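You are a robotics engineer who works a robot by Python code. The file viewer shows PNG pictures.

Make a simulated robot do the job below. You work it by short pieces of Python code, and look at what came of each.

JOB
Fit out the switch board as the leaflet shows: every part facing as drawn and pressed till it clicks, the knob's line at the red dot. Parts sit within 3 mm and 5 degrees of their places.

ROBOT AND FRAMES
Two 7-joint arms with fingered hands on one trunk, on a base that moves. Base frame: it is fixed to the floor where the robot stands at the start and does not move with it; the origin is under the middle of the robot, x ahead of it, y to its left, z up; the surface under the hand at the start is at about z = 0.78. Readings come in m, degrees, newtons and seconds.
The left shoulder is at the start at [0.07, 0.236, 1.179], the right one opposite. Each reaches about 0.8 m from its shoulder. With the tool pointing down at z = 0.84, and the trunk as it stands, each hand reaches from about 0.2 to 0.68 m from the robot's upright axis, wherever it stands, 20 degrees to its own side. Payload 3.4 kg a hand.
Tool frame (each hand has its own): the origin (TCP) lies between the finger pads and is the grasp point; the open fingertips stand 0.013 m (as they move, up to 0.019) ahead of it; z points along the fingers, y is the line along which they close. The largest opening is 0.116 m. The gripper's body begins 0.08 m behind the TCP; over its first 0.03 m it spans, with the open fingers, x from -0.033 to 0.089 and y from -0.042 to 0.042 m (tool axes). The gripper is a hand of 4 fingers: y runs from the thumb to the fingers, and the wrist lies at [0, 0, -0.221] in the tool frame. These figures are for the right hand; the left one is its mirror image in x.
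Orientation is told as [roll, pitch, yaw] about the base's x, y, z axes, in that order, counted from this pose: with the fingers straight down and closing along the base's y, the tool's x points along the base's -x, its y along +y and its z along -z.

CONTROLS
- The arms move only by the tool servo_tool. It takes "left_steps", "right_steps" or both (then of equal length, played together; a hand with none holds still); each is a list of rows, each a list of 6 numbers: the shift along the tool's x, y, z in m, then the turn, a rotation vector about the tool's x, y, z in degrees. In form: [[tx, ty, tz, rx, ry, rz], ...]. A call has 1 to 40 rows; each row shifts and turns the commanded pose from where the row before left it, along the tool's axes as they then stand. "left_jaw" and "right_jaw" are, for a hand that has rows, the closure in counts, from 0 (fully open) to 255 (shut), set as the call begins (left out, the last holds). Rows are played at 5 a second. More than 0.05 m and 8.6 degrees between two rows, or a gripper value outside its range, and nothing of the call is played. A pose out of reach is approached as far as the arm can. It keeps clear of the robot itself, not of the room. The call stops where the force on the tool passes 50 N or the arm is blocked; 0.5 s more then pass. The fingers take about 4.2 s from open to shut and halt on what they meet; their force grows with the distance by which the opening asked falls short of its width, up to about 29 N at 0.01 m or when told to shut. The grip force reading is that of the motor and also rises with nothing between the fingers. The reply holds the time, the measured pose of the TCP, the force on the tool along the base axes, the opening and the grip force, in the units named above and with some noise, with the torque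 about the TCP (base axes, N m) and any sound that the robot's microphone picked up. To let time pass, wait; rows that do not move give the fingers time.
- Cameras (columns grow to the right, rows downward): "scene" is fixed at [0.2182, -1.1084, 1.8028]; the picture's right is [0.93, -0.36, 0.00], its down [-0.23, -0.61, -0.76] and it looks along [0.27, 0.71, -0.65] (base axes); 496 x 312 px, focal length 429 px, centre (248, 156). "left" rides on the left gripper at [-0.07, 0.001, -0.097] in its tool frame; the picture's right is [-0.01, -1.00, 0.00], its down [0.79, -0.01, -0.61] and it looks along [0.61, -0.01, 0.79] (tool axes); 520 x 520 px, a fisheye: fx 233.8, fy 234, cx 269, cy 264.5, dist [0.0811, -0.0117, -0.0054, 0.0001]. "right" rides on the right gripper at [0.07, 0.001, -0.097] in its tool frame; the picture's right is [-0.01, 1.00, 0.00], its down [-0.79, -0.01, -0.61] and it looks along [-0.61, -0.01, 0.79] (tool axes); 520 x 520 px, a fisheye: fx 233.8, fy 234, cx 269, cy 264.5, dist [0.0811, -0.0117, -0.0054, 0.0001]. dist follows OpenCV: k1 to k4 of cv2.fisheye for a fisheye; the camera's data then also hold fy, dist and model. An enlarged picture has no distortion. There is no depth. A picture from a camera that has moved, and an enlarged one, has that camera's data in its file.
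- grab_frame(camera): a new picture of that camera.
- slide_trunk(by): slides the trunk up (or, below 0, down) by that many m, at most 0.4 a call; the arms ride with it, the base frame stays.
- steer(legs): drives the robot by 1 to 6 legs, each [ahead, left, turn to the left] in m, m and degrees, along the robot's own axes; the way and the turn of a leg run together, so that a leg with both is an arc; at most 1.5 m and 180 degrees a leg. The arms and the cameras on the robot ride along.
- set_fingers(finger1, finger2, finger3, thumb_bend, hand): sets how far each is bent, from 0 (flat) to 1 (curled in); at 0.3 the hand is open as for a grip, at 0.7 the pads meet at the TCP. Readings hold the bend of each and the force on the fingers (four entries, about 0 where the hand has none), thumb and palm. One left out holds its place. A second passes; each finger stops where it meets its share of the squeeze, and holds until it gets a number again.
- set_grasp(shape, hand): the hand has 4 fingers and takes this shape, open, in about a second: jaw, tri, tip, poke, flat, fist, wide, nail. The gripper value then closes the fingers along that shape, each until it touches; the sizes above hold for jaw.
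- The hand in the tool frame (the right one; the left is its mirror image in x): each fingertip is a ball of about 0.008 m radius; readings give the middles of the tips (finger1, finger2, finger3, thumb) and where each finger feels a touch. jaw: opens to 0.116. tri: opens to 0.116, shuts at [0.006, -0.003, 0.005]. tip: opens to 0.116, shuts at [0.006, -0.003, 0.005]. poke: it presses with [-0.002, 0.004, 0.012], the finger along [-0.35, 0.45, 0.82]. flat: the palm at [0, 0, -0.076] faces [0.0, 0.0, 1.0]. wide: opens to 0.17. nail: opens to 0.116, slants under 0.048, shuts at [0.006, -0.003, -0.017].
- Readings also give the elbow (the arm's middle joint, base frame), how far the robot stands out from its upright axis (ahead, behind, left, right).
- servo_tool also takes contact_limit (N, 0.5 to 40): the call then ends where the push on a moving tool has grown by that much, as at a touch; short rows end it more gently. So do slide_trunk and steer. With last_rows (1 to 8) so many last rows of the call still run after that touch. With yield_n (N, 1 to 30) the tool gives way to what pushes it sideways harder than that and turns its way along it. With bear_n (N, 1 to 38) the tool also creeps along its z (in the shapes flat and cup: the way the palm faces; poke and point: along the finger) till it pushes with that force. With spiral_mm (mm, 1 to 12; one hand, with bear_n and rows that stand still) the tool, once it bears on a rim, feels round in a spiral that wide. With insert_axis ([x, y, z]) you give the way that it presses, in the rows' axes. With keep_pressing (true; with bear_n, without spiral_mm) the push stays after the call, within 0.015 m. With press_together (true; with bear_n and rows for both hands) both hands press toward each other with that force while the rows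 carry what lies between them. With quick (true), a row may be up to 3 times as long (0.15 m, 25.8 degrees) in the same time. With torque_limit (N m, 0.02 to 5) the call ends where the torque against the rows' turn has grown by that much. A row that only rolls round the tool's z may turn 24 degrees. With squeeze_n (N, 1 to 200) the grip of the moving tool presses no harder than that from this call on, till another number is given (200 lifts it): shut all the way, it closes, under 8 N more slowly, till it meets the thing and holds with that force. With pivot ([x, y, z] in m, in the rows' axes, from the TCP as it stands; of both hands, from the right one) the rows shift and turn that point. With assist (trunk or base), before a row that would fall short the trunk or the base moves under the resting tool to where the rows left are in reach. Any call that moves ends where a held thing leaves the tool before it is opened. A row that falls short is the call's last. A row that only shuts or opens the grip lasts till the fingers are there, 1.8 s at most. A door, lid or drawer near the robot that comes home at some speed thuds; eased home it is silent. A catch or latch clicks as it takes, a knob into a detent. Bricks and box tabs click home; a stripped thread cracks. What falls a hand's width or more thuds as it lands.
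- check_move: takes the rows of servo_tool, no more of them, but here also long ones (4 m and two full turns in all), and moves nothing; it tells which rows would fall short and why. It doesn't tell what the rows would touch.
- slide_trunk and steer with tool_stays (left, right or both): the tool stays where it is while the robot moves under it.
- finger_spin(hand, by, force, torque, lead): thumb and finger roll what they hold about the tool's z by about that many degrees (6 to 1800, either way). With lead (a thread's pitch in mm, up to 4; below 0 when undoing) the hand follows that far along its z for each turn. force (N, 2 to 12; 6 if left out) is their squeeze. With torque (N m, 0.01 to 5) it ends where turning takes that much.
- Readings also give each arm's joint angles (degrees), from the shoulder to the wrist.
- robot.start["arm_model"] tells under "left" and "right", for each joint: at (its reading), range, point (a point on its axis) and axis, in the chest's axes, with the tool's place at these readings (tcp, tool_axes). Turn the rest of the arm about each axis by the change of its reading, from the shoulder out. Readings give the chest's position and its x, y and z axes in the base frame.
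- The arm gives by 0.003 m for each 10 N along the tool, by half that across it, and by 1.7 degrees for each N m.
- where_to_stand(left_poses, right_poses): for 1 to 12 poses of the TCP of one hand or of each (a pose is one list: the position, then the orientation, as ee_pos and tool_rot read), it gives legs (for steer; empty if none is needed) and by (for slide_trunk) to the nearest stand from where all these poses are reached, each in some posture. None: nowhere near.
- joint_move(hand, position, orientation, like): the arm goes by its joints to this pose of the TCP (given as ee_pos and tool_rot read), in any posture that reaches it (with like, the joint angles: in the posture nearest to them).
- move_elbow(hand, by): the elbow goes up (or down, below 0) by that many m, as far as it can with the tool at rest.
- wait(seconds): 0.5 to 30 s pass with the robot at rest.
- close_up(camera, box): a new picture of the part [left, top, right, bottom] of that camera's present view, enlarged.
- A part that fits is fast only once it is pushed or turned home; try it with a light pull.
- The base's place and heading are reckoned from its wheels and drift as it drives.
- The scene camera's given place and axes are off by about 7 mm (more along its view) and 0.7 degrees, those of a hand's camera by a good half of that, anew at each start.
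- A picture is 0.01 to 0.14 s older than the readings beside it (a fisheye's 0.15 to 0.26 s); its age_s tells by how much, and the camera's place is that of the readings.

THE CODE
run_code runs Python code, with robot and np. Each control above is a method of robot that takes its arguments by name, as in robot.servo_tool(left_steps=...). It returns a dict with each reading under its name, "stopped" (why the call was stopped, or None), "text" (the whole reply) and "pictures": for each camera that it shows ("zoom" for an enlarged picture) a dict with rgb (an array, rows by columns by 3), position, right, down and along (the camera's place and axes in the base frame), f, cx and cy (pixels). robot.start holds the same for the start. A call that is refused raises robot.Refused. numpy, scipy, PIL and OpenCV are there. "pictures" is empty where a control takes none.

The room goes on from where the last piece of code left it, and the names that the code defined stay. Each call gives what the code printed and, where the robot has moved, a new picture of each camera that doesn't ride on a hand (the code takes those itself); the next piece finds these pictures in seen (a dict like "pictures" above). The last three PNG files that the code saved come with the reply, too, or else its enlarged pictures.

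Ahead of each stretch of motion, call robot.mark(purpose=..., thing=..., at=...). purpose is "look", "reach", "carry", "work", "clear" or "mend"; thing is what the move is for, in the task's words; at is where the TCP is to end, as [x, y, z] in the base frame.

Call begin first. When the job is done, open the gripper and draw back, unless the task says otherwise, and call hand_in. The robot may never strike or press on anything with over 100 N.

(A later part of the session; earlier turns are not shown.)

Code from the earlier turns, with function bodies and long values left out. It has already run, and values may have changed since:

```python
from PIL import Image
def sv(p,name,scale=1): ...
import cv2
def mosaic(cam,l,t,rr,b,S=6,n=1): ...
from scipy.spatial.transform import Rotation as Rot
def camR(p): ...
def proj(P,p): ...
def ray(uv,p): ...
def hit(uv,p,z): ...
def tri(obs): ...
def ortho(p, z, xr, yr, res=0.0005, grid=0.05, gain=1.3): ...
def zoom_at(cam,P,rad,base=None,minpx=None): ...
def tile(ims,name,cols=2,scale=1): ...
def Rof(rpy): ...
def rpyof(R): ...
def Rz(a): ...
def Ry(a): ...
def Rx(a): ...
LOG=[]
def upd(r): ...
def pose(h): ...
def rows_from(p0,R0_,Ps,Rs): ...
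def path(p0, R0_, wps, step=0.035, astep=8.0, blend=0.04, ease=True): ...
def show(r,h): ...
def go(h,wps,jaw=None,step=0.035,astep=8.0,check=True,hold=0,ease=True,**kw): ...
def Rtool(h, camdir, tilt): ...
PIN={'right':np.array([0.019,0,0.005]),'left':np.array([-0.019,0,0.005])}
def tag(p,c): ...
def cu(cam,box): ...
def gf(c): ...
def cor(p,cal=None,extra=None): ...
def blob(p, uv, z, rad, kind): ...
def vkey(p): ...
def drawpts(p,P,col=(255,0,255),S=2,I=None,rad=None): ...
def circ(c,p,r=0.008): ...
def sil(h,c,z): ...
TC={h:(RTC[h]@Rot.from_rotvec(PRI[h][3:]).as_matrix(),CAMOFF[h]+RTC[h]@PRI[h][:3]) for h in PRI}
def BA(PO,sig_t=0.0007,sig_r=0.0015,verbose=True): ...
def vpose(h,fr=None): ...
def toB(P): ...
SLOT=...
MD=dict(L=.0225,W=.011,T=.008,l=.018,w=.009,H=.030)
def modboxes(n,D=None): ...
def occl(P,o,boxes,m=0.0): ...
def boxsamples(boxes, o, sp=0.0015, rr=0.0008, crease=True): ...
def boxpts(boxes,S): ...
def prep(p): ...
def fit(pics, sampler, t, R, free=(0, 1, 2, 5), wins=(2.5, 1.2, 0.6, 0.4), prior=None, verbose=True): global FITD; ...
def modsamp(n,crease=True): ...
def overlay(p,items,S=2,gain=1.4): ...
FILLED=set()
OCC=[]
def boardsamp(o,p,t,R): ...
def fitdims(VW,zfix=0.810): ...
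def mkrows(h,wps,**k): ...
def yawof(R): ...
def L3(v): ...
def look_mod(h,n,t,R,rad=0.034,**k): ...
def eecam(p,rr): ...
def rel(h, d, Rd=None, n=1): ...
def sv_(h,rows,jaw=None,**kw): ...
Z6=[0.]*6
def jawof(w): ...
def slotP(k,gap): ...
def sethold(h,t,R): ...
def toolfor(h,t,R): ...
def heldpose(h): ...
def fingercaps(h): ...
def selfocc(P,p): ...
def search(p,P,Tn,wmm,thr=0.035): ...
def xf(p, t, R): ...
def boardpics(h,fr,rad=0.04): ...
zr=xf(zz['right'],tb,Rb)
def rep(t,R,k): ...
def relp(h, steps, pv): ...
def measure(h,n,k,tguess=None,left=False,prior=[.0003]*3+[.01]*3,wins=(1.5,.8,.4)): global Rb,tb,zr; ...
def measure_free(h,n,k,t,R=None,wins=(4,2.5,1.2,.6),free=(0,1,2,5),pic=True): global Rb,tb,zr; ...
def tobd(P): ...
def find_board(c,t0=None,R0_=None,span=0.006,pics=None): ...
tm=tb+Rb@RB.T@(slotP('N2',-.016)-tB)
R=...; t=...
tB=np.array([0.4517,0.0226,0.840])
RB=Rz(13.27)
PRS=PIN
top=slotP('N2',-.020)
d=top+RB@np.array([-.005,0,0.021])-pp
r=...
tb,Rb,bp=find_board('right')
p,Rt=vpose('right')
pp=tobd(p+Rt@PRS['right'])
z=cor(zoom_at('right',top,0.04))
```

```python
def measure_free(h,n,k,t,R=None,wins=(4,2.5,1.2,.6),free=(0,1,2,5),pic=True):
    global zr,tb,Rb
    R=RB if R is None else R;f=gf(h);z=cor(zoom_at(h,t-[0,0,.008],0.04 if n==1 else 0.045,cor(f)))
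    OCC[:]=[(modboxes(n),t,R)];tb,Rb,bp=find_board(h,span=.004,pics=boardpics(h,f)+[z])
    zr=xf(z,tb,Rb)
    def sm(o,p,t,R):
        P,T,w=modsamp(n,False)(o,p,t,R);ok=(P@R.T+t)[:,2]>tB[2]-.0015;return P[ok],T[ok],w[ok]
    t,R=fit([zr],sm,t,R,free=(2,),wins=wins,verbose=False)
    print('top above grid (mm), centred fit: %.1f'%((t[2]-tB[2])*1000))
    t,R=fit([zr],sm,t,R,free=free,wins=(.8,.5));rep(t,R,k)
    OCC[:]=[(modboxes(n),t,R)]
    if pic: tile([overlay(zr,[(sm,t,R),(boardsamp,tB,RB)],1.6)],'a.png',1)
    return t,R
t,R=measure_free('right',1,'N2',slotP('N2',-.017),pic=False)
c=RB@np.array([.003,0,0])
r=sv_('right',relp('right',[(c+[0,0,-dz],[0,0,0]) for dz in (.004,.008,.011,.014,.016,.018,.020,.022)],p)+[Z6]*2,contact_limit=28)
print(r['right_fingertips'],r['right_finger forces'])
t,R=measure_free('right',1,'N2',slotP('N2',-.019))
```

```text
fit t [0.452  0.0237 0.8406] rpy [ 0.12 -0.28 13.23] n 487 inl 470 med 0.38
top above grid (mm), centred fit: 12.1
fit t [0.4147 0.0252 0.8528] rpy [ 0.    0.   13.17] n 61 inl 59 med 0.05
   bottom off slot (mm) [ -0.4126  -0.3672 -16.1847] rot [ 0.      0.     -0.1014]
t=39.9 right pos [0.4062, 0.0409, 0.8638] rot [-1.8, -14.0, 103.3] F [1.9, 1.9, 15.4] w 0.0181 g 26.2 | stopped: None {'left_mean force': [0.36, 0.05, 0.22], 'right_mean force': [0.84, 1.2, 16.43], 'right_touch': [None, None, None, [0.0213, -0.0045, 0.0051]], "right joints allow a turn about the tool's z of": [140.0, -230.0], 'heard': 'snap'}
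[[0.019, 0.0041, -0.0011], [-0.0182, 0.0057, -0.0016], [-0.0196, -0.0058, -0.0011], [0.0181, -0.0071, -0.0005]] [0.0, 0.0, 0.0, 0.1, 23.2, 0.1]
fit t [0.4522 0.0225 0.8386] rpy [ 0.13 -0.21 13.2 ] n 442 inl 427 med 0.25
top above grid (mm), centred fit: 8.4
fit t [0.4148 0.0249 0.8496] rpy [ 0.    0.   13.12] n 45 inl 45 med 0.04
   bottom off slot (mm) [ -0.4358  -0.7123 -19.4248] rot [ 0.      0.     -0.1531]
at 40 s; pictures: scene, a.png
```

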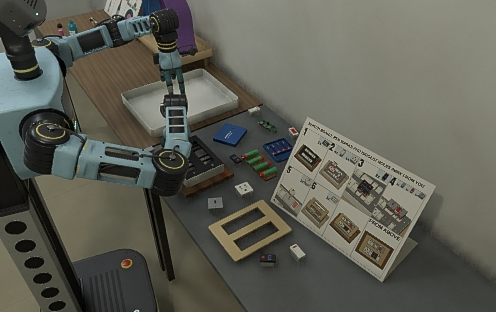

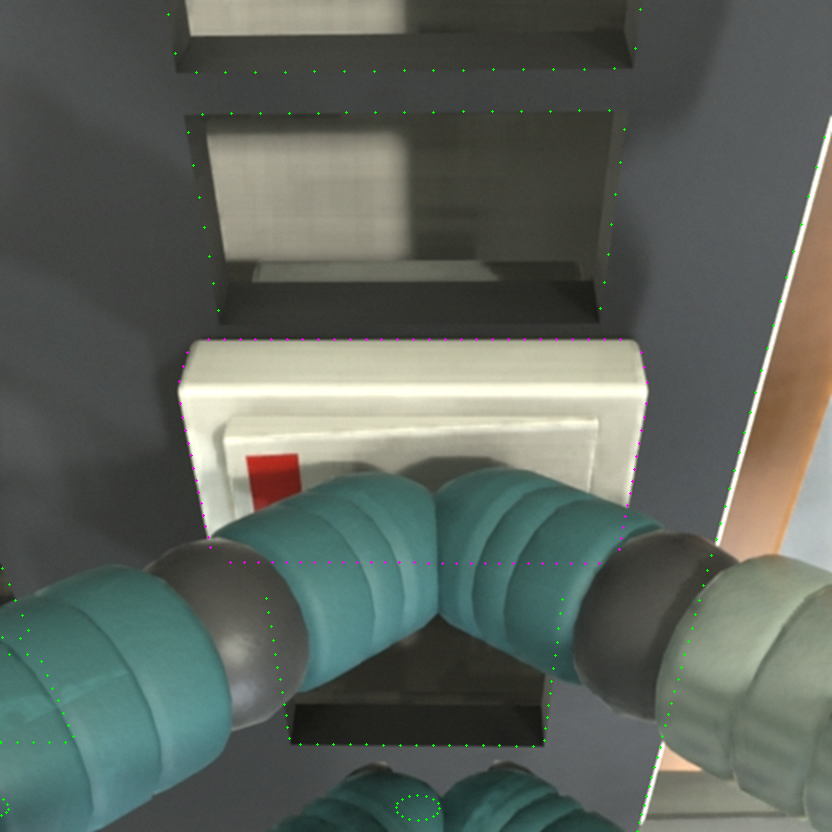

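```python
FILLED.add('N2');MD.update(L=.02263,W=.0113,l=.0186,w=.00955);OCC[:]=[]
ZT=0.8097
PART={'sock':(np.array([.5755,-.1645,ZT]),-82.0,2)}
def pinpose(h,P,camdir,tilt=15):
    R=Rtool(h,camdir,tilt);return np.array(P,float)-R@PIN[h],R
def pinnow(h): p,R=vpose(h);return p+R@PIN[h]
def look_part(h,k,wins=(3,2,1,.5),pic=True):
    t,yw,n=PART[k];f=gf(h);z=cor(zoom_at(h,t-[0,0,.012],0.038 if n==1 else .045,cor(f)))
    t,R=fit([z],modsamp(n),t,Rz(yw),free=(0,1,5),wins=wins,verbose=False)
    t,R=fit([z],modsamp(n,False),t,R,wins=(.8,.5,.4),prior=[.01,.01,.0012,1,1,1])
    PART[k]=(t,yawof(R),n);p,Rt=vpose(h,f)
    print('pinch in part frame (mm):',R.T@(p+Rt@PIN[h]-t)*1000,'axis',R.T@Rt[:,1])
    if pic: tile([overlay(z,[(modsamp(n),t,R)],1.5),overlay(cor(zoom_at('scene',t,0.06)),[],1.5)],'a.png')
    return t,R
t,yw,n=PART['sock'];p0,Ra=vpose('right')
w=[(p0+[0,0,.035],Ra),pinpose('right',t+[-.01,.01,.085],yw+275),pinpose('right',t+[0,0,.04],yw+270),pinpose('right',t+[0,0,-.003],yw+270)]
robot.mark(purpose='reach',thing='socket',at=L3(w[-1][0]))
r=sv_('right',rel('right',[0,0,.012],n=1))
r=go('right',w,jaw=jawof(.062),step=.025)
t,R=look_part('right','sock')
```

```text
t=40.7 right pos [0.4066, 0.0394, 0.8688] rot [-1.3, -14.5, 103.0] F [1.0, 0.7, 0.4] w 0.0150 g 23.8 | stopped: stopped in row 1 (right hand): the held thing left the tool; the commanded pose is now the measured one {"right joints allow a turn about the tool's z of": [110.0, -230.0], 'stopped in row 1 (right hand)': 'the held thing left the tool; the commanded pose is now the measured one'}
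t=45.0 right pos [0.5919, -0.165, 0.8179] rot [-0.3, -15.3, 8.4] F [0.6, 0.7, 0.2] w 0.0632 g 0.1 | stopped: None {"right joints allow a turn about the tool's z of": [50.0, -300.0]}
fit t [ 0.5742 -0.1659  0.8071] rpy [  0.   0. -82.] n 212 inl 208 med 0.31
pinch in part frame (mm): [4.1337 2.066  0.5582] axis [-1.     -0.006  -0.0038]
at 45 s; pictures: scene, a.png
```

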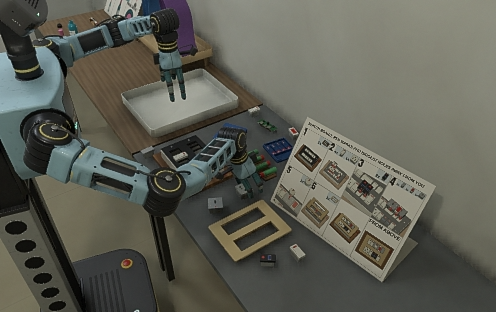

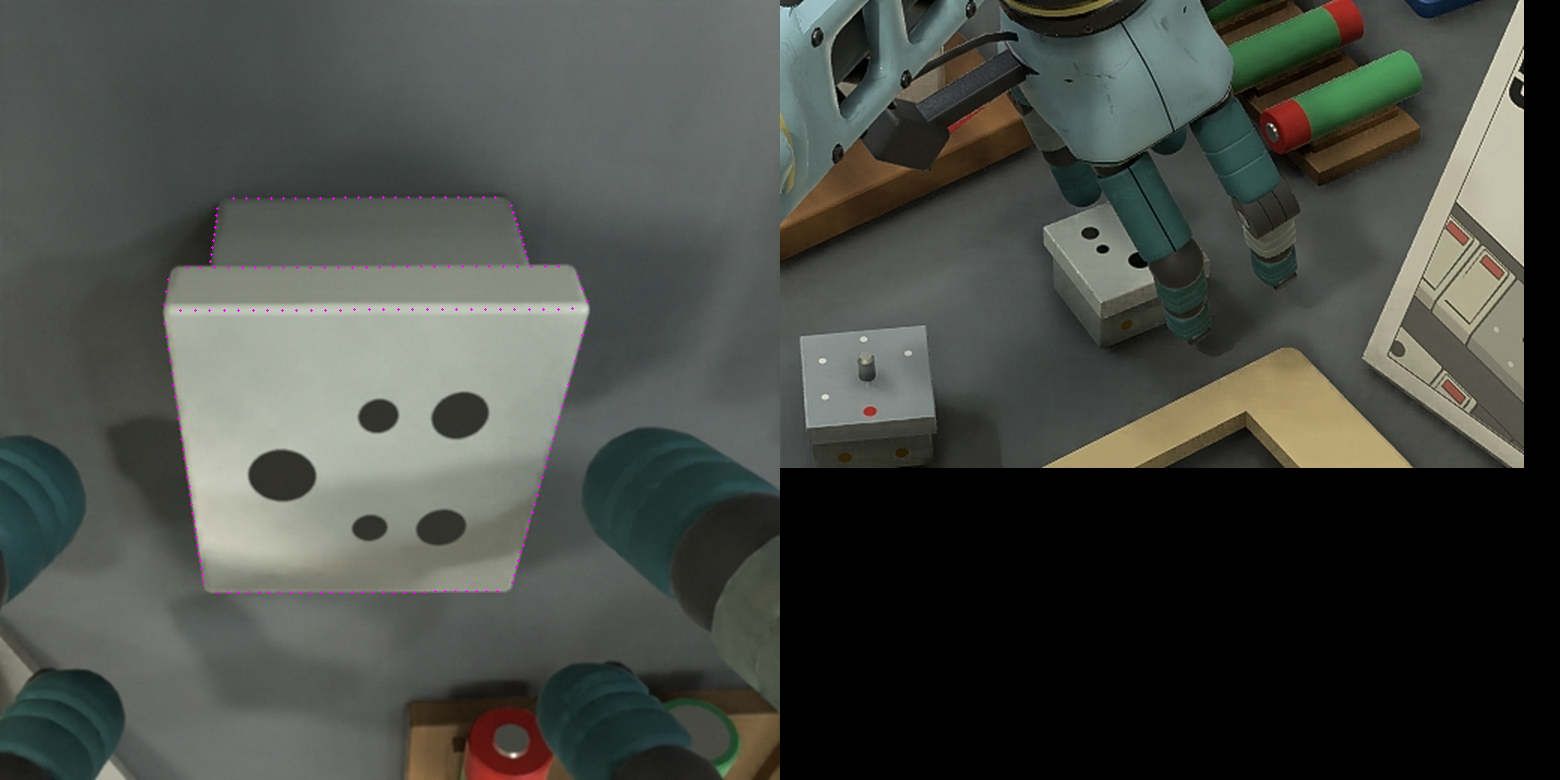

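```python
def tag(p,c):
    p['cam']=c
    if c!='scene': p['ee']=pose(c)
    return p
_cor=cor
def cor(p):
    if 'ee' not in p: return _cor(p)
    h=p['cam'];q=dict(p);q['position']=p['ee'][0]+p['ee'][1]@TC[h][1];q['right'],q['down'],q['along']=(p['ee'][1]@TC[h][0]).T;return q
def vpose(h,fr=None): return pose(h)
tB=np.array([0.451,0.022,0.840])
def grab(h,k,depth=0.0045,sq=10):
    t,yw,n=PART[k];d=t+[0,0,-depth-.0005]-pinnow(h)
    r=sv_(h,rel(h,d)+[Z6]*6,jaw=jawof(0.020),squeeze_n=sq)
    print(r[h+'_fingertips'],r[h+'_finger forces'])
    t,R=look_part(h,k,wins=(2,1,.5));sethold(h,t,R);return t,R
t,R=look_part('right','sock',pic=False)
t,R=grab('right','sock')
```

```text
fit t [ 0.5724 -0.1637  0.8075] rpy [  0.     0.   -81.96] n 212 inl 210 med 0.11
pinch in part frame (mm): [4.131  2.1078 0.5232] axis [-1.     -0.0049 -0.0051]
t=46.4 right pos [0.5887, -0.1611, 0.8111] rot [-0.3, -15.3, 8.4] F [-0.4, 0.0, -0.4] w 0.0344 g 10.0 | stopped: None {'left_mean force': [0.05, 0.07, 0.06], 'right_mean force': [0.03, 0.15, 0.65], 'right_touch': [[0.0189, 0.0226, 0.0054], None, None, [0.0186, -0.0219, 0.0037]], "right joints allow a turn about the tool's z of": [50.0, -300.0]}
[[0.019, 0.0287, 0.0053], [-0.0189, 0.0104, 0.0003], [-0.0187, -0.0101, 0.0006], [0.0181, -0.0275, 0.0041]] [11.5, 0.0, 0.0, 0.0, 11.5, 0.1]
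fit t [ 0.5728 -0.1629  0.8094] rpy [  0.     0.   -82.16] n 145 inl 132 med 0.16
pinch in part frame (mm): [ 0.5812 -1.0167 -8.1183] axis [-1.     -0.0084 -0.0051]
at 46 s; pictures: scene, a.png
```

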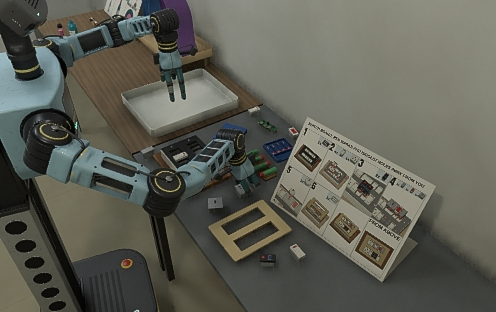

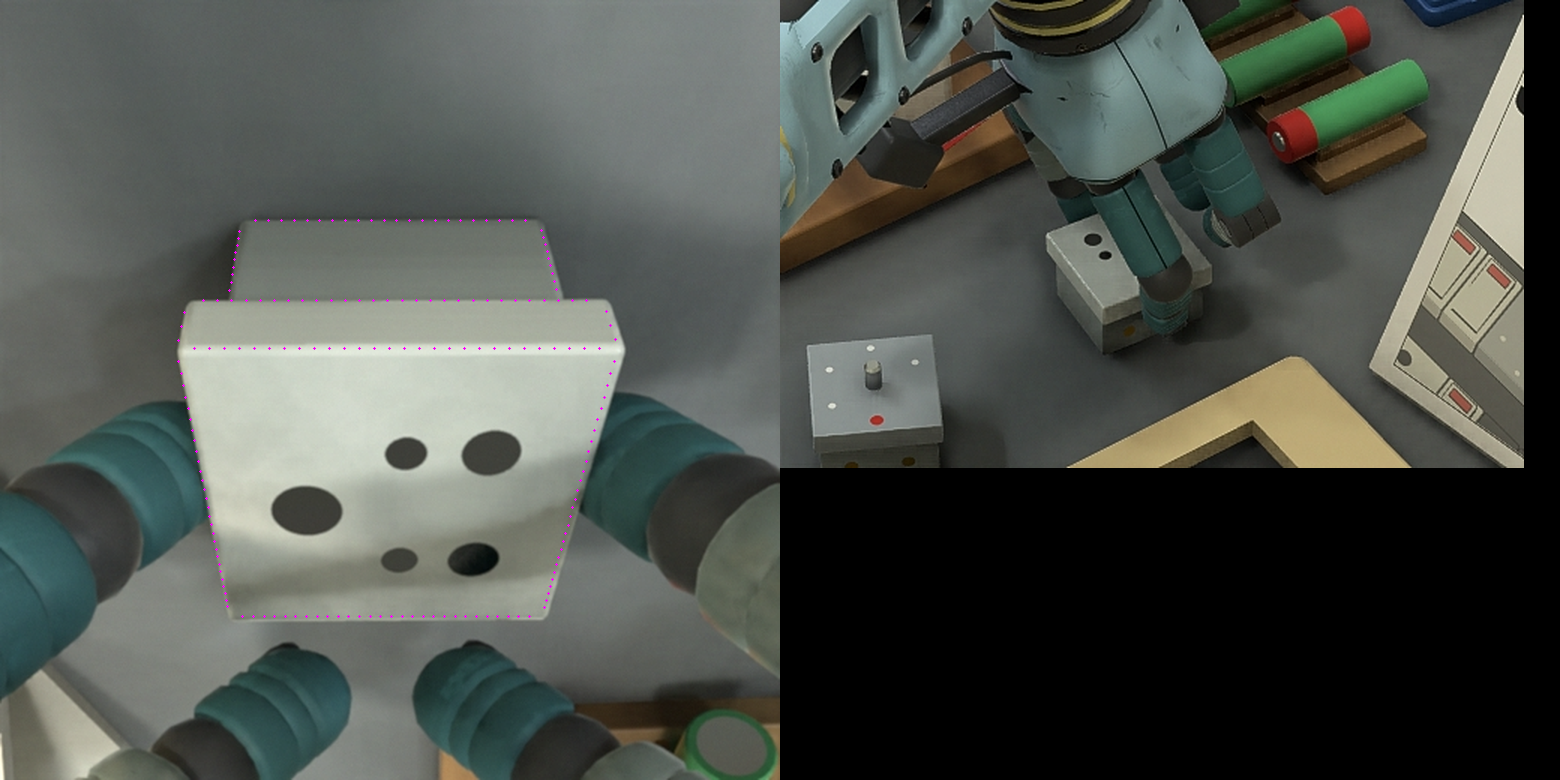

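```python
def measure(h,n,k,prior=[.0005]*3+[.015]*3,wins=(1.5,.8,.4),span=.004,pic=True,update=True):
    global zr,tb,Rb,MT
    t2,R2=heldpose(h);f=gf(h)
    z=cor(zoom_at(h,t2-[0,0,.014],0.04 if n==1 else 0.047,cor(f)))
    OCC[:]=[(modboxes(n),t2,R2)]
    tb,Rb,bp=find_board(h,span=span,pics=boardpics(h,f)+[z])
    zr=xf(z,tb,Rb);t3=tobd(t2);R3=RB@Rb.T@R2;rep(t3,R3,k)
    nb=[(modboxes(SLOT[j][2])[0][0]+[*SLOT[j][:2],MD['T']],modboxes(SLOT[j][2])[0][1]+[*SLOT[j][:2],MD['T']+.002]) for j in FILLED]
    def sm(o,p,t,R):
        P,T,w=modsamp(n,False)(o,p,t,R);W=P@R.T+t;ok=(W[:,2]>tB[2]+.001)&~occl((W-tB)@RB,RB.T@(p['position']-tB),nb,.0004);return P[ok],T[ok],w[ok]
    t,R=fit([zr],sm,t3,R3,free=range(6),wins=wins,prior=prior);e=rep(t,R,k)
    if update: sethold(h,tb+Rb@RB.T@(t-tB),Rb@RB.T@R)
    OCC[:]=[(modboxes(n),t,R)];MT=(t,R,e)
    if pic:
        o='left' if h=='right' else 'right'
        tile([overlay(zr,[(sm,t,R),(boardsamp,tB,RB)],1.6),overlay(cor(zoom_at('scene',t,.04)),[(sm,t,R)],1.6)],'a.png')
    return t,R
T=slotP('N1',0.015)
w=[toolfor('right',t+[0,0,0.035],R),toolfor('right',t+[-.02,0.02,0.095],Rz(-70)),toolfor('right',T+[0,0,0.025],RB),toolfor('right',T,RB)]
robot.mark(purpose='carry',thing='socket',at=L3(w[-1][0]-[0,0,0.027]))
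r=go('right',w,step=0.025)
t,R=measure('right',2,'N1')
```

```text
right hand would fall short: row 15, 16, 17 (row 15: the arm would meet the other arm; short by 0.003 m and 1.0 degrees; the last pose is in reach with the trunk moved by -0.1 m; with assist the robot looks for a place from which the rows are in reach)
right fingertips at the last pose, as now bent (base frame): [[0.381, 0.051, 0.878], [0.392, 0.089, 0.893], [0.411, 0.094, 0.893], [0.436, 0.065, 0.879]]
Traceback (most recent call last):
  File "code32", line 22, in <module>
    r=go('right',w,step=0.025)
  File "code9", line 44, in go
    if 'every row is in reach' not in c['text']: print(c['text']); raise Exception('not in reach')
                                                                   ^^^^^^^^^^^^^^^^^^^^^^^^^^^^^^^
Exception: not in reach
at 46 s; pictures: scene
```

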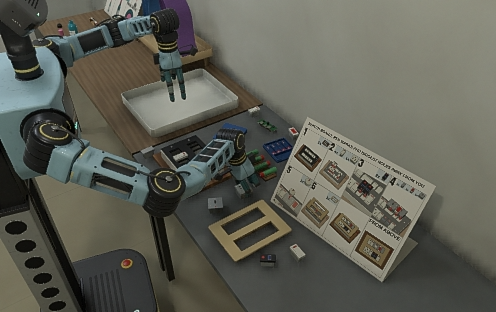

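```python
RT=Rz(13)
def emu(stand,P,R):
    b=RT@np.array([stand[0],stand[1],0]);D=Rz(13+stand[2]).T
    return [float(x) for x in [*(D@(np.array(P)-b)),*rpyof(D@R)]]
zp=.805
TL={'swD':pinpose('left',[.765,.25,zp],105),'swC':pinpose('left',[.775,-.1,zp],102,25),'lamp':pinpose('left',[.85,.055,zp],180,25),'knob':pinpose('left',[.875,-.078,.79],180,30),'blank':pinpose('left',[.318,.147,zp],105),
 'F1':pinpose('left',slotP('F1',-.015),103),'F2':pinpose('left',slotP('F2',-.015),103,25),'F3':pinpose('left',slotP('F3',-.015),103,30),'F4':pinpose('left',slotP('F4',-.015),103,25),'F5':pinpose('left',slotP('F5',-.015),103),'F1hi':pinpose('left',slotP('F1',.04),103)}
TR={'swB':pinpose('right',[.62,-.445,zp],11),'usb1':pinpose('right',[.602,-.013,zp],197),'usb2':pinpose('right',[.537,-.445,zp],68),'reg':pinpose('right',[.466,-.195,zp],166),
 'N3':pinpose('right',slotP('N3',-.015),283),'N4':pinpose('right',slotP('N4',-.015),283),'N5':pinpose('right',slotP('N5',-.015),283),'N3hi':pinpose('right',slotP('N3',.04),283),'F3':pinpose('right',slotP('F3',-.015),283),
 'cov':(np.array([.53,-.315,.81]),Rtool('right',193,0)),'covB':(tB+[0,0,.025],Rtool('right',283,0))}
for stand in [(0.19,-0.246,0),(0.225,-0.255,8),(0.11,-0.2,0)]:
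    print(stand)
    for h,TT in (('left',TL),('right',TR)):
        for k,(P,R_) in TT.items():
            r=robot.where_to_stand(**{h+'_poses':[emu(stand,P,R_)]})
            if r['legs']!=[] or r['by']: print('  ',h,k,r['legs'],r['by'])
```

```text
(0.19, -0.246, 0)
   left swD [[0.225, -0.15, 0.0]] 0.0
   left swC [[0.075, -0.075, 0.0]] 0.0
   left lamp [[0.075, -0.075, 0.0]] 0.0
   left knob [[0.075, -0.075, 0.0]] -0.1
   left blank [] 0.1
   left F1hi [] 0.1
(0.225, -0.255, 8)
   left swD [[0.075, -0.075, 0.0], [0.0, 0.0, -15.0]] 0.0
   left swC [[0.075, -0.075, 0.0]] 0.0
   left lamp [[0.075, -0.075, 0.0]] 0.0
   left knob [[0.075, -0.075, 0.0]] -0.1
   left blank [] 0.1
   left F1hi [] 0.1
   right usb2 [] 0.1
   right reg [] 0.1
   right cov [] 0.1
(0.11, -0.2, 0)
   left swD [[0.225, -0.15, 0.0]] -0.1
   left swC [[0.15, -0.15, 0.0]] 0.0
   left lamp [[0.15, -0.15, 0.0]] 0.0
   left knob [[0.15, -0.15, 0.0]] -0.1
   left blank [] 0.1
   right usb1 [[0.0, 0.075, 0.0]] 0.0
at 46 s; pictures: scene
```

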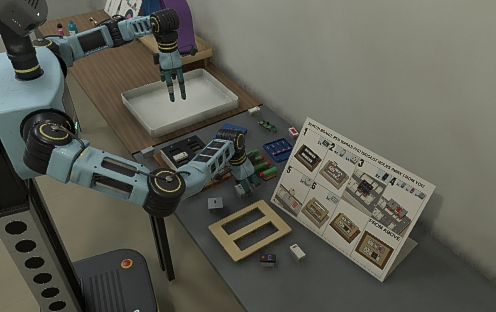

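```python
def chk(h,stand,lst,dz=0):
    wps=[]
    for P,R_ in lst:
        e=emu(stand,P,R_);wps.append((np.array(e[:3])-[0,0,dz],Rof(e[3:])))
    p0,Ra=pose(h);rows=rows_from(p0,Ra,[w[0] for w in wps],[w[1] for w in wps])
    return robot.check_move(**{h+'_steps':rows})['text'].split('\n')[0]
for stand in [(0.19,-0.246,0),(0.21,-0.246,0),(0.23,-0.246,0)]:
  for dz in (0,-0.08):
    print(stand,dz)
    for k in ['swD','swC','lamp','knob','F1','F1hi','F3']:
        P,R_=TL[k];s=chk('left',stand,[pinpose('left',[.6,.1,.92],105),(P+[0,0,.05 if k!='F1hi' else 0],R_),(P,R_)],dz)
        if 'every' not in s: print('   ',k,s[:230])
```

```text
(0.19, -0.246, 0) 0
    F1 left hand would fall short: row 2 (row 2: joint 4 at its end (1 is at the shoulder); short by 0.009 m and 0.0 degrees; another posture of the arm reaches the last pose; with assist the robot looks for a place from which the rows a
    F1hi left hand would fall short: row 2, 3 (row 2: joint 4 at its end (1 is at the shoulder); short by 0.01 m and 0.0 degrees; the last pose is in reach with the trunk moved by 0.05 m; with assist the robot looks for a place from which 
    F3 left hand would fall short: row 2 (row 2: joint 4 at its end (1 is at the shoulder); short by 0.004 m and 0.0 degrees; another posture of the arm reaches the last pose; with assist the robot looks for a place from which the rows a
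(0.19, -0.246, 0) -0.08
    F1 left hand would fall short: row 2, 3 (row 2: joint 4 at its end (1 is at the shoulder); short by 0.012 m and 0.0 degrees; the last pose is in reach with the trunk moved by -0.1 m; with assist the robot looks for a place from which
    F1hi left hand would fall short: row 2, 3 (row 2: joint 4 at its end (1 is at the shoulder); short by 0.011 m and 0.0 degrees; the last pose is in reach with the trunk moved by -0.05 m; with assist the robot looks for a place from whic
    F3 left hand would fall short: row 2, 3 (row 2: joint 4 at its end (1 is at the shoulder); short by 0.013 m and 1.0 degrees; the last pose is in reach with the trunk moved by 0.05 m; with assist the robot looks for a place from which
(0.21, -0.246, 0) 0
    F1 left hand would fall short: row 2, 3 (row 2: joint 4 at its end (1 is at the shoulder); short by 0.03 m and 0.0 degrees; the last pose is in reach with the trunk moved by 0.05 m; with assist the robot looks for a place from which 
    F1hi left hand would fall short: row 2, 3 (row 2: joint 4 at its end (1 is at the shoulder); short by 0.031 m and 0.0 degrees; the last pose is in reach with the trunk moved by 0.1 m; with assist the robot looks for a place from which 
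    F3 left hand would fall short: row 2, 3 (row 2: joint 4 at its end (1 is at the shoulder); short by 0.028 m and 3.0 degrees; the last pose is in reach with the trunk moved by 0.05 m; with assist the robot looks for a place from which
(0.21, -0.246, 0) -0.08
    F1 left hand would fall short: row 2, 3 (row 2: joint 4 at its end (1 is at the shoulder); short by 0.033 m and 0.0 degrees; the last pose is in reach with the trunk moved by 0.1 m; with assist the robot looks for a place from which 
    F1hi left hand would fall short: row 2, 3 (row 2: joint 4 at its end (1 is at the shoulder); short by 0.032 m and 0.0 degrees; the last pose is in reach with the trunk moved by -0.1 m; with assist the robot looks for a place from which
    F3 left hand would fall short: row 2, 3 (row 2: joint 4 at its end (1 is at the shoulder); short by 0.034 m and 4.0 degrees; the last pose is in reach with the trunk moved by 0.1 m; with assist the robot looks for a place from which 
(0.23, -0.246, 0) 0
    F1 left hand would fall short: row 2, 3 (row 2: joint 4 at its end (1 is at the shoulder); short by 0.053 m and 1.0 degrees; the last pose is in reach with the trunk moved by 0.05 m; with assist the robot looks for a place from which
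    F1hi left hand would fall short: row 2, 3 (row 2: joint 4 at its end (1 is at the shoulder); short by 0.053 m and 1.0 degrees; the last pose is in reach with the trunk moved by 0.15 m; with assist the robot looks for a place from which
    F3 left hand would fall short: row 2, 3 (row 2: joint 4 at its end (1 is at the shoulder); short by 0.053 m and 6.0 degrees; the last pose is in reach with the trunk moved by 0.05 m; with assist the robot looks for a place from which
(0.23, -0.246, 0) -0.08
    F1 left hand would fall short: row 2, 3 (row 2: joint 4 at its end (1 is at the shoulder); short by 0.054 m and 1.0 degrees; the last pose is in reach with the trunk moved by 0.15 m; with assist the robot looks for a place from which
    F1hi left hand would fall short: row 2, 3 (row 2: joint 4 at its end (1 is at the shoulder); short by 0.054 m and 1.0 degrees; the last pose is in reach with the trunk moved by -0.15 m; with assist the robot looks for a place from whic
    F3 left hand would fall short: row 2, 3 (row 2: joint 4 at its end (1 is at the shoulder); short by 0.057 m and 6.0 degrees; the last pose is in reach with the trunk moved by 0.15 m; with assist the robot looks for a place from which
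at 46 s; pictures: scene
```

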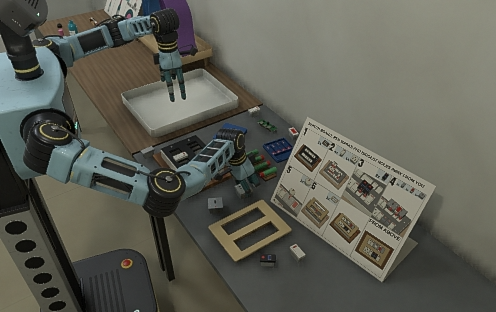

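```python
def go2(wl,wr,jl=None,jr=None,stepl=.03,stepr=.025,delay_l=0,delay_r=0,**kw):
    a=[Z6]*delay_l+mkrows('left',wl,step=stepl);b=[Z6]*delay_r+mkrows('right',wr,step=stepr);n=max(len(a),len(b))
    a+=[Z6]*(n-len(a));b+=[Z6]*(n-len(b))
    c=robot.check_move(left_steps=a,right_steps=b)
    if 'every row is in reach' not in c['text']: print(c['text']); raise Exception('not in reach')
    k=dict(left_steps=a,right_steps=b)
    if jl is not None: k['left_jaw']=jl
    if jr is not None: k['right_jaw']=jr
    r=upd(robot.servo_tool(**k,**kw));show(r,'left');show(r,'right');LOG.append(r);return r
robot.mark(purpose='carry',thing='socket',at=L3(w[-1][0]-[0,0,0.027]))
r=go2([(np.array([.50,.29,.99]),Rtool('left',92,15))],w,jl=jawof(.064))
t,R=measure('right',2,'N1')
```

```text
t=47.9 left pos [0.4584, 0.1841, 1.0356] rot [-3.1, 5.4, 34.4] F [0.1, 0.0, -0.3] w 0.0611 g 0.1 | stopped: stopped in row 6 (right hand): the held thing left the tool; the commanded pose is now the measured one {"left joints allow a turn about the tool's z of": [170.0, -170.0], "right joints allow a turn about the tool's z of": [80.0, -290.0], 'stopped in row 6 (right hand)': 'the held thing left the tool; the commanded pose is now the measured one'}
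t=47.9 right pos [0.5642, -0.1266, 0.907] rot [-0.3, -15.3, 23.3] F [-1.1, -0.1, -0.5] w 0.0206 g 0.0 | stopped: stopped in row 6 (right hand): the held thing left the tool; the commanded pose is now the measured one {"left joints allow a turn about the tool's z of": [170.0, -170.0], "right joints allow a turn about the tool's z of": [80.0, -290.0], 'stopped in row 6 (right hand)': 'the held thing left the tool; the commanded pose is now the measured one'}
fit t [0.4463 0.0244 0.8421] rpy [ 0.2   0.53 15.01] n 140 inl 114 med 0.06
   bottom off slot (mm) [  93.5545 -223.6557   35.3252] rot [  0.2189  -0.5782 -82.2714]
fit t [ 0.548  -0.1386  0.9049] rpy [ -0.55   0.37 -68.09] n 86 inl 78 med 0.4
   bottom off slot (mm) [  92.248  -224.0231   35.9216] rot [ -0.1925   0.6974 -81.3558]
at 48 s; pictures: scene, a.png
```

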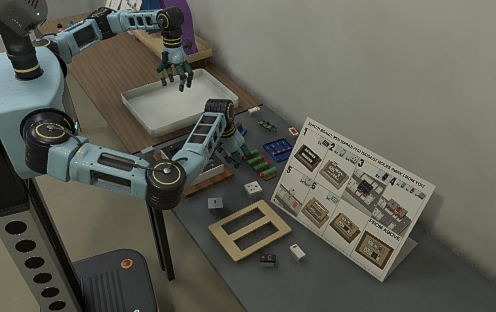

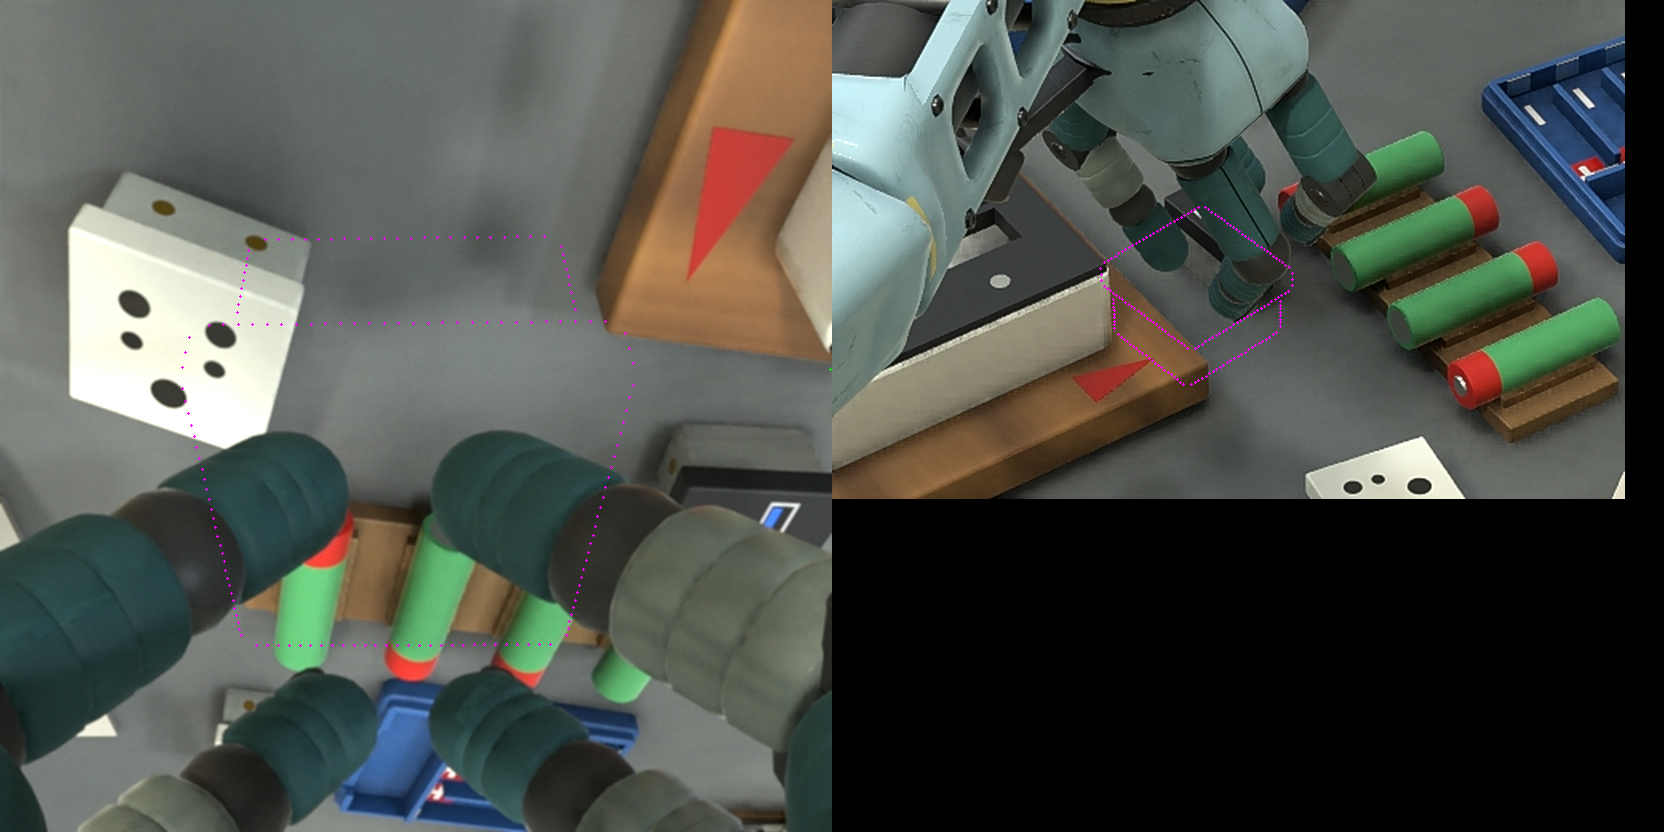

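```python
OCC[:]=[]
f=gf('right');z=cor(zoom_at('right',[.59,-.17,.80],.05,cor(f)))
Image.fromarray(ortho(z,ZT,(.54,.65),(-.225,-.115),.0002,grid=.01)).save('a.png')
zs=cor(zoom_at('scene',[.59,-.17,.80],.14));sv(zs,'b.png',2)
print(LOG[-1]['text'])
```

```text
time_s: 47.9
left_ee_pos: [0.4584, 0.1841, 1.0356]
left_tool_rot: [-3.1, 5.4, 34.4]
left_contact_force: [0.1, 0.0, -0.3]
left_ft_torque: [0.0, 0.01, 0.03]
left_width: 0.0611
left_grasp_force: 0.1
left_shape: jaw
left_bend: [0.49, 0.49, 0.49, 0.48]
left_finger forces: [0.0, 0.0, 0.0, 0.1, 0.0, 0.1]
left_fingertips: [[-0.0192, 0.0372, 0.0047], [0.0193, 0.0374, 0.0051], [0.0189, -0.0384, 0.0052], [-0.0186, -0.0394, 0.0035]]
left_joint angles: [88.5, 49.4, -74.4, 103.0, -82.2, 101.2, -0.5]
left_elbow: [0.2709, 0.426, 1.1829]
right_ee_pos: [0.5642, -0.1266, 0.907]
right_tool_rot: [-0.3, -15.3, 23.3]
right_contact_force: [-1.1, -0.1, -0.5]
right_ft_torque: [-0.04, 0.01, 0.0]
right_width: 0.0206
right_grasp_force: 0.0
right_shape: tip
right_bend: [0.65, 0.65, 0.65, 0.63]
right_finger forces: [0.0, 0.0, 0.0, 0.1, 0.0, 0.1]
right_fingertips: [[0.0187, 0.0158, 0.0038], [-0.0186, 0.0159, 0.0041], [-0.019, -0.0154, 0.0045], [0.0177, -0.0168, 0.0034]]
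right_joint angles: [70.8, 35.4, -74.2, 90.3, -113.5, 80.8, 119.2]
right_elbow: [0.2984, -0.372, 1.106]
left joints allow a turn about the tool's z of: [170.0, -170.0]
right joints allow a turn about the tool's z of: [80.0, -290.0]
trunk travel left (down, up): [-0.685, 0.255]
robot x, y, heading: [0.0014, -0.001, 0.1]
stands out: [0.603, 0.263, 0.497, 0.443]
chest position: [0.0028, 0.0011, 1.1776]
chest axes: [[1.0, 0.0, -0.003], [0.0, 1.0, -0.0008], [0.003, 0.0008, 1.0]]
stopped in row 6 (right hand): the held thing left the tool; the commanded pose is now the measured one
at 48 s; pictures: a.png, b.png
```

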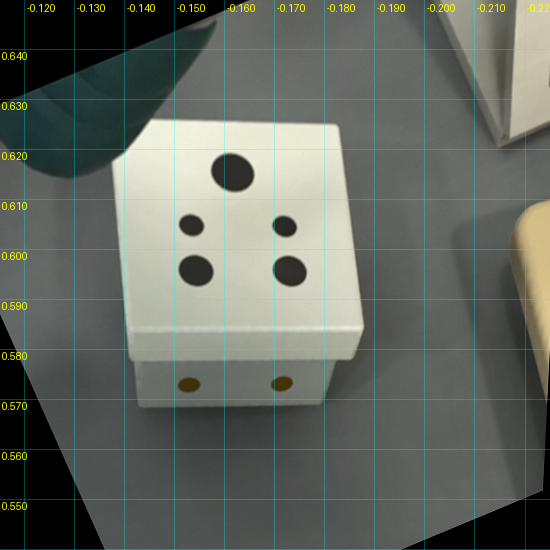

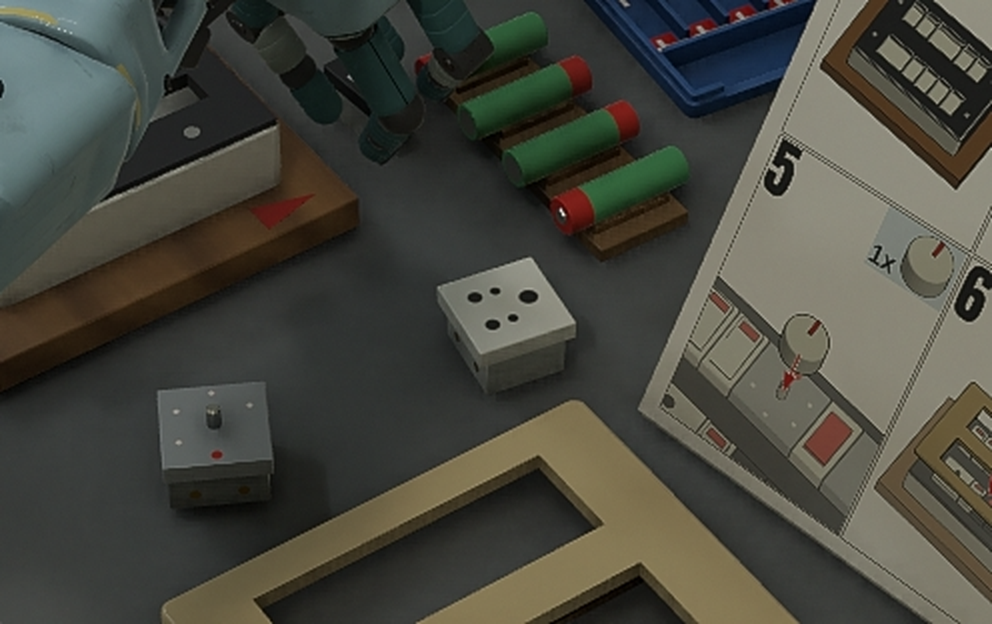

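```python
r=upd(robot.wait(seconds=0.5));show(r,'right')
f=gf('right');z=cor(zoom_at('right',[.60,-.165,.80],.045,cor(f)))
zs=cor(zoom_at('scene',[.60,-.165,.80],.04))
t,R=fit([z],modsamp(2),[.604,-.163,ZT],Rz(3),free=(0,1,5),wins=(5,3,2,1,.5))
t_,R_=fit([zs],modsamp(2),t,R,free=(0,1,5),wins=(5,3,2,1,.5))
tile([overlay(z,[(modsamp(2),t,R)],1.5),overlay(zs,[(modsamp(2),t_,R_)],1.5)],'a.png')
```

```text
t=48.4 right pos [0.5642, -0.1269, 0.9069] rot [-0.3, -15.4, 23.3] F [-0.1, -0.2, 0.6] w 0.0202 g 0.1 | stopped: None {'left_mean force': [0.37, 0.12, -0.14], 'right_mean force': [0.21, 0.04, 0.39]}
fit t [ 0.603  -0.1608  0.8097] rpy [0.   0.   3.33] n 76 inl 61 med 0.28
fit t [ 0.6045 -0.1647  0.8097] rpy [0.   0.   3.09] n 158 inl 139 med 0.09
at 48 s; pictures: scene, a.png
```

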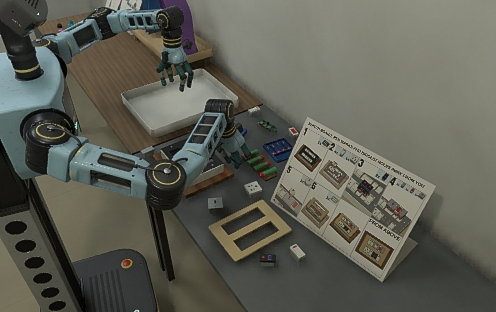

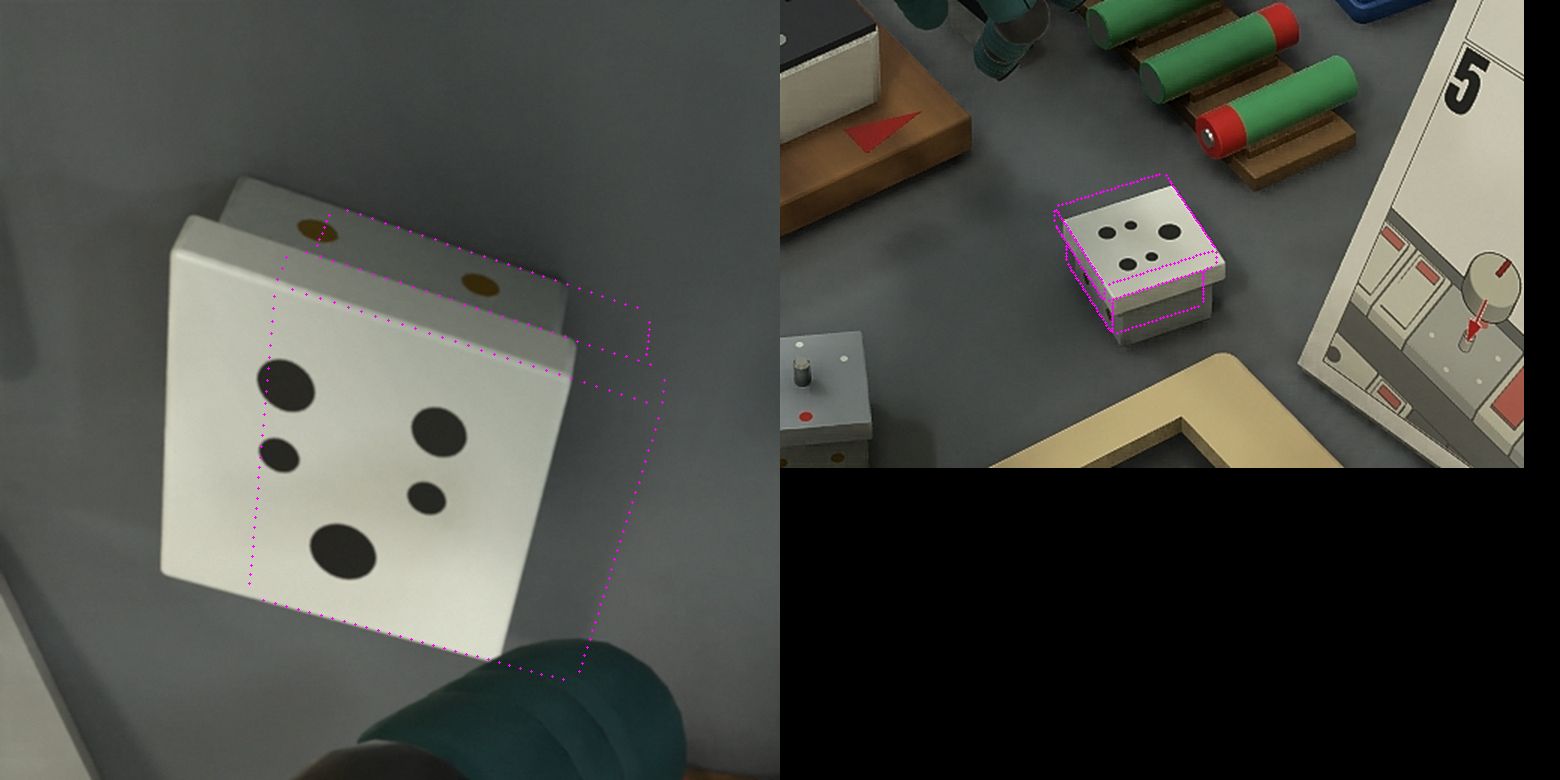

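```python
t,R=fit([z],modsamp(2),[.604,-.173,ZT],Rz(3),free=(0,1,5),wins=(3,2,1,.5))
t,R=fit([z],modsamp(2,False),t,R,wins=(1,.5))
t_,R_=fit([zs],modsamp(2),t,R,free=(0,1,5),wins=(3,2,1,.5))
PART['sock']=(t,yawof(R),2)
tile([gf('left')['rgb'],gf('right')['rgb']],'a.png',2,1.6)
tile([zoom_at('scene',pose('left')[0]+[0,0,.03],.08)['rgb'],zoom_at('scene',pose('right')[0]+[0,0,.03],.08)['rgb'],zoom_at('left',pose('right')[0]+[0,0,.03],.06)['rgb'],zoom_at('right',pose('left')[0]+[0,0,.03],.06)['rgb']],'b.png',2,1.6)
```

```text
fit t [ 0.6037 -0.172   0.8097] rpy [0.   0.   3.32] n 148 inl 138 med 0.73
fit t [ 0.6032 -0.1719  0.8105] rpy [0.   0.   3.32] n 147 inl 147 med 0.3
fit t [ 0.6046 -0.1728  0.8105] rpy [0.   0.   3.22] n 247 inl 245 med 0.01
at 48 s; pictures: a.png, b.png
```

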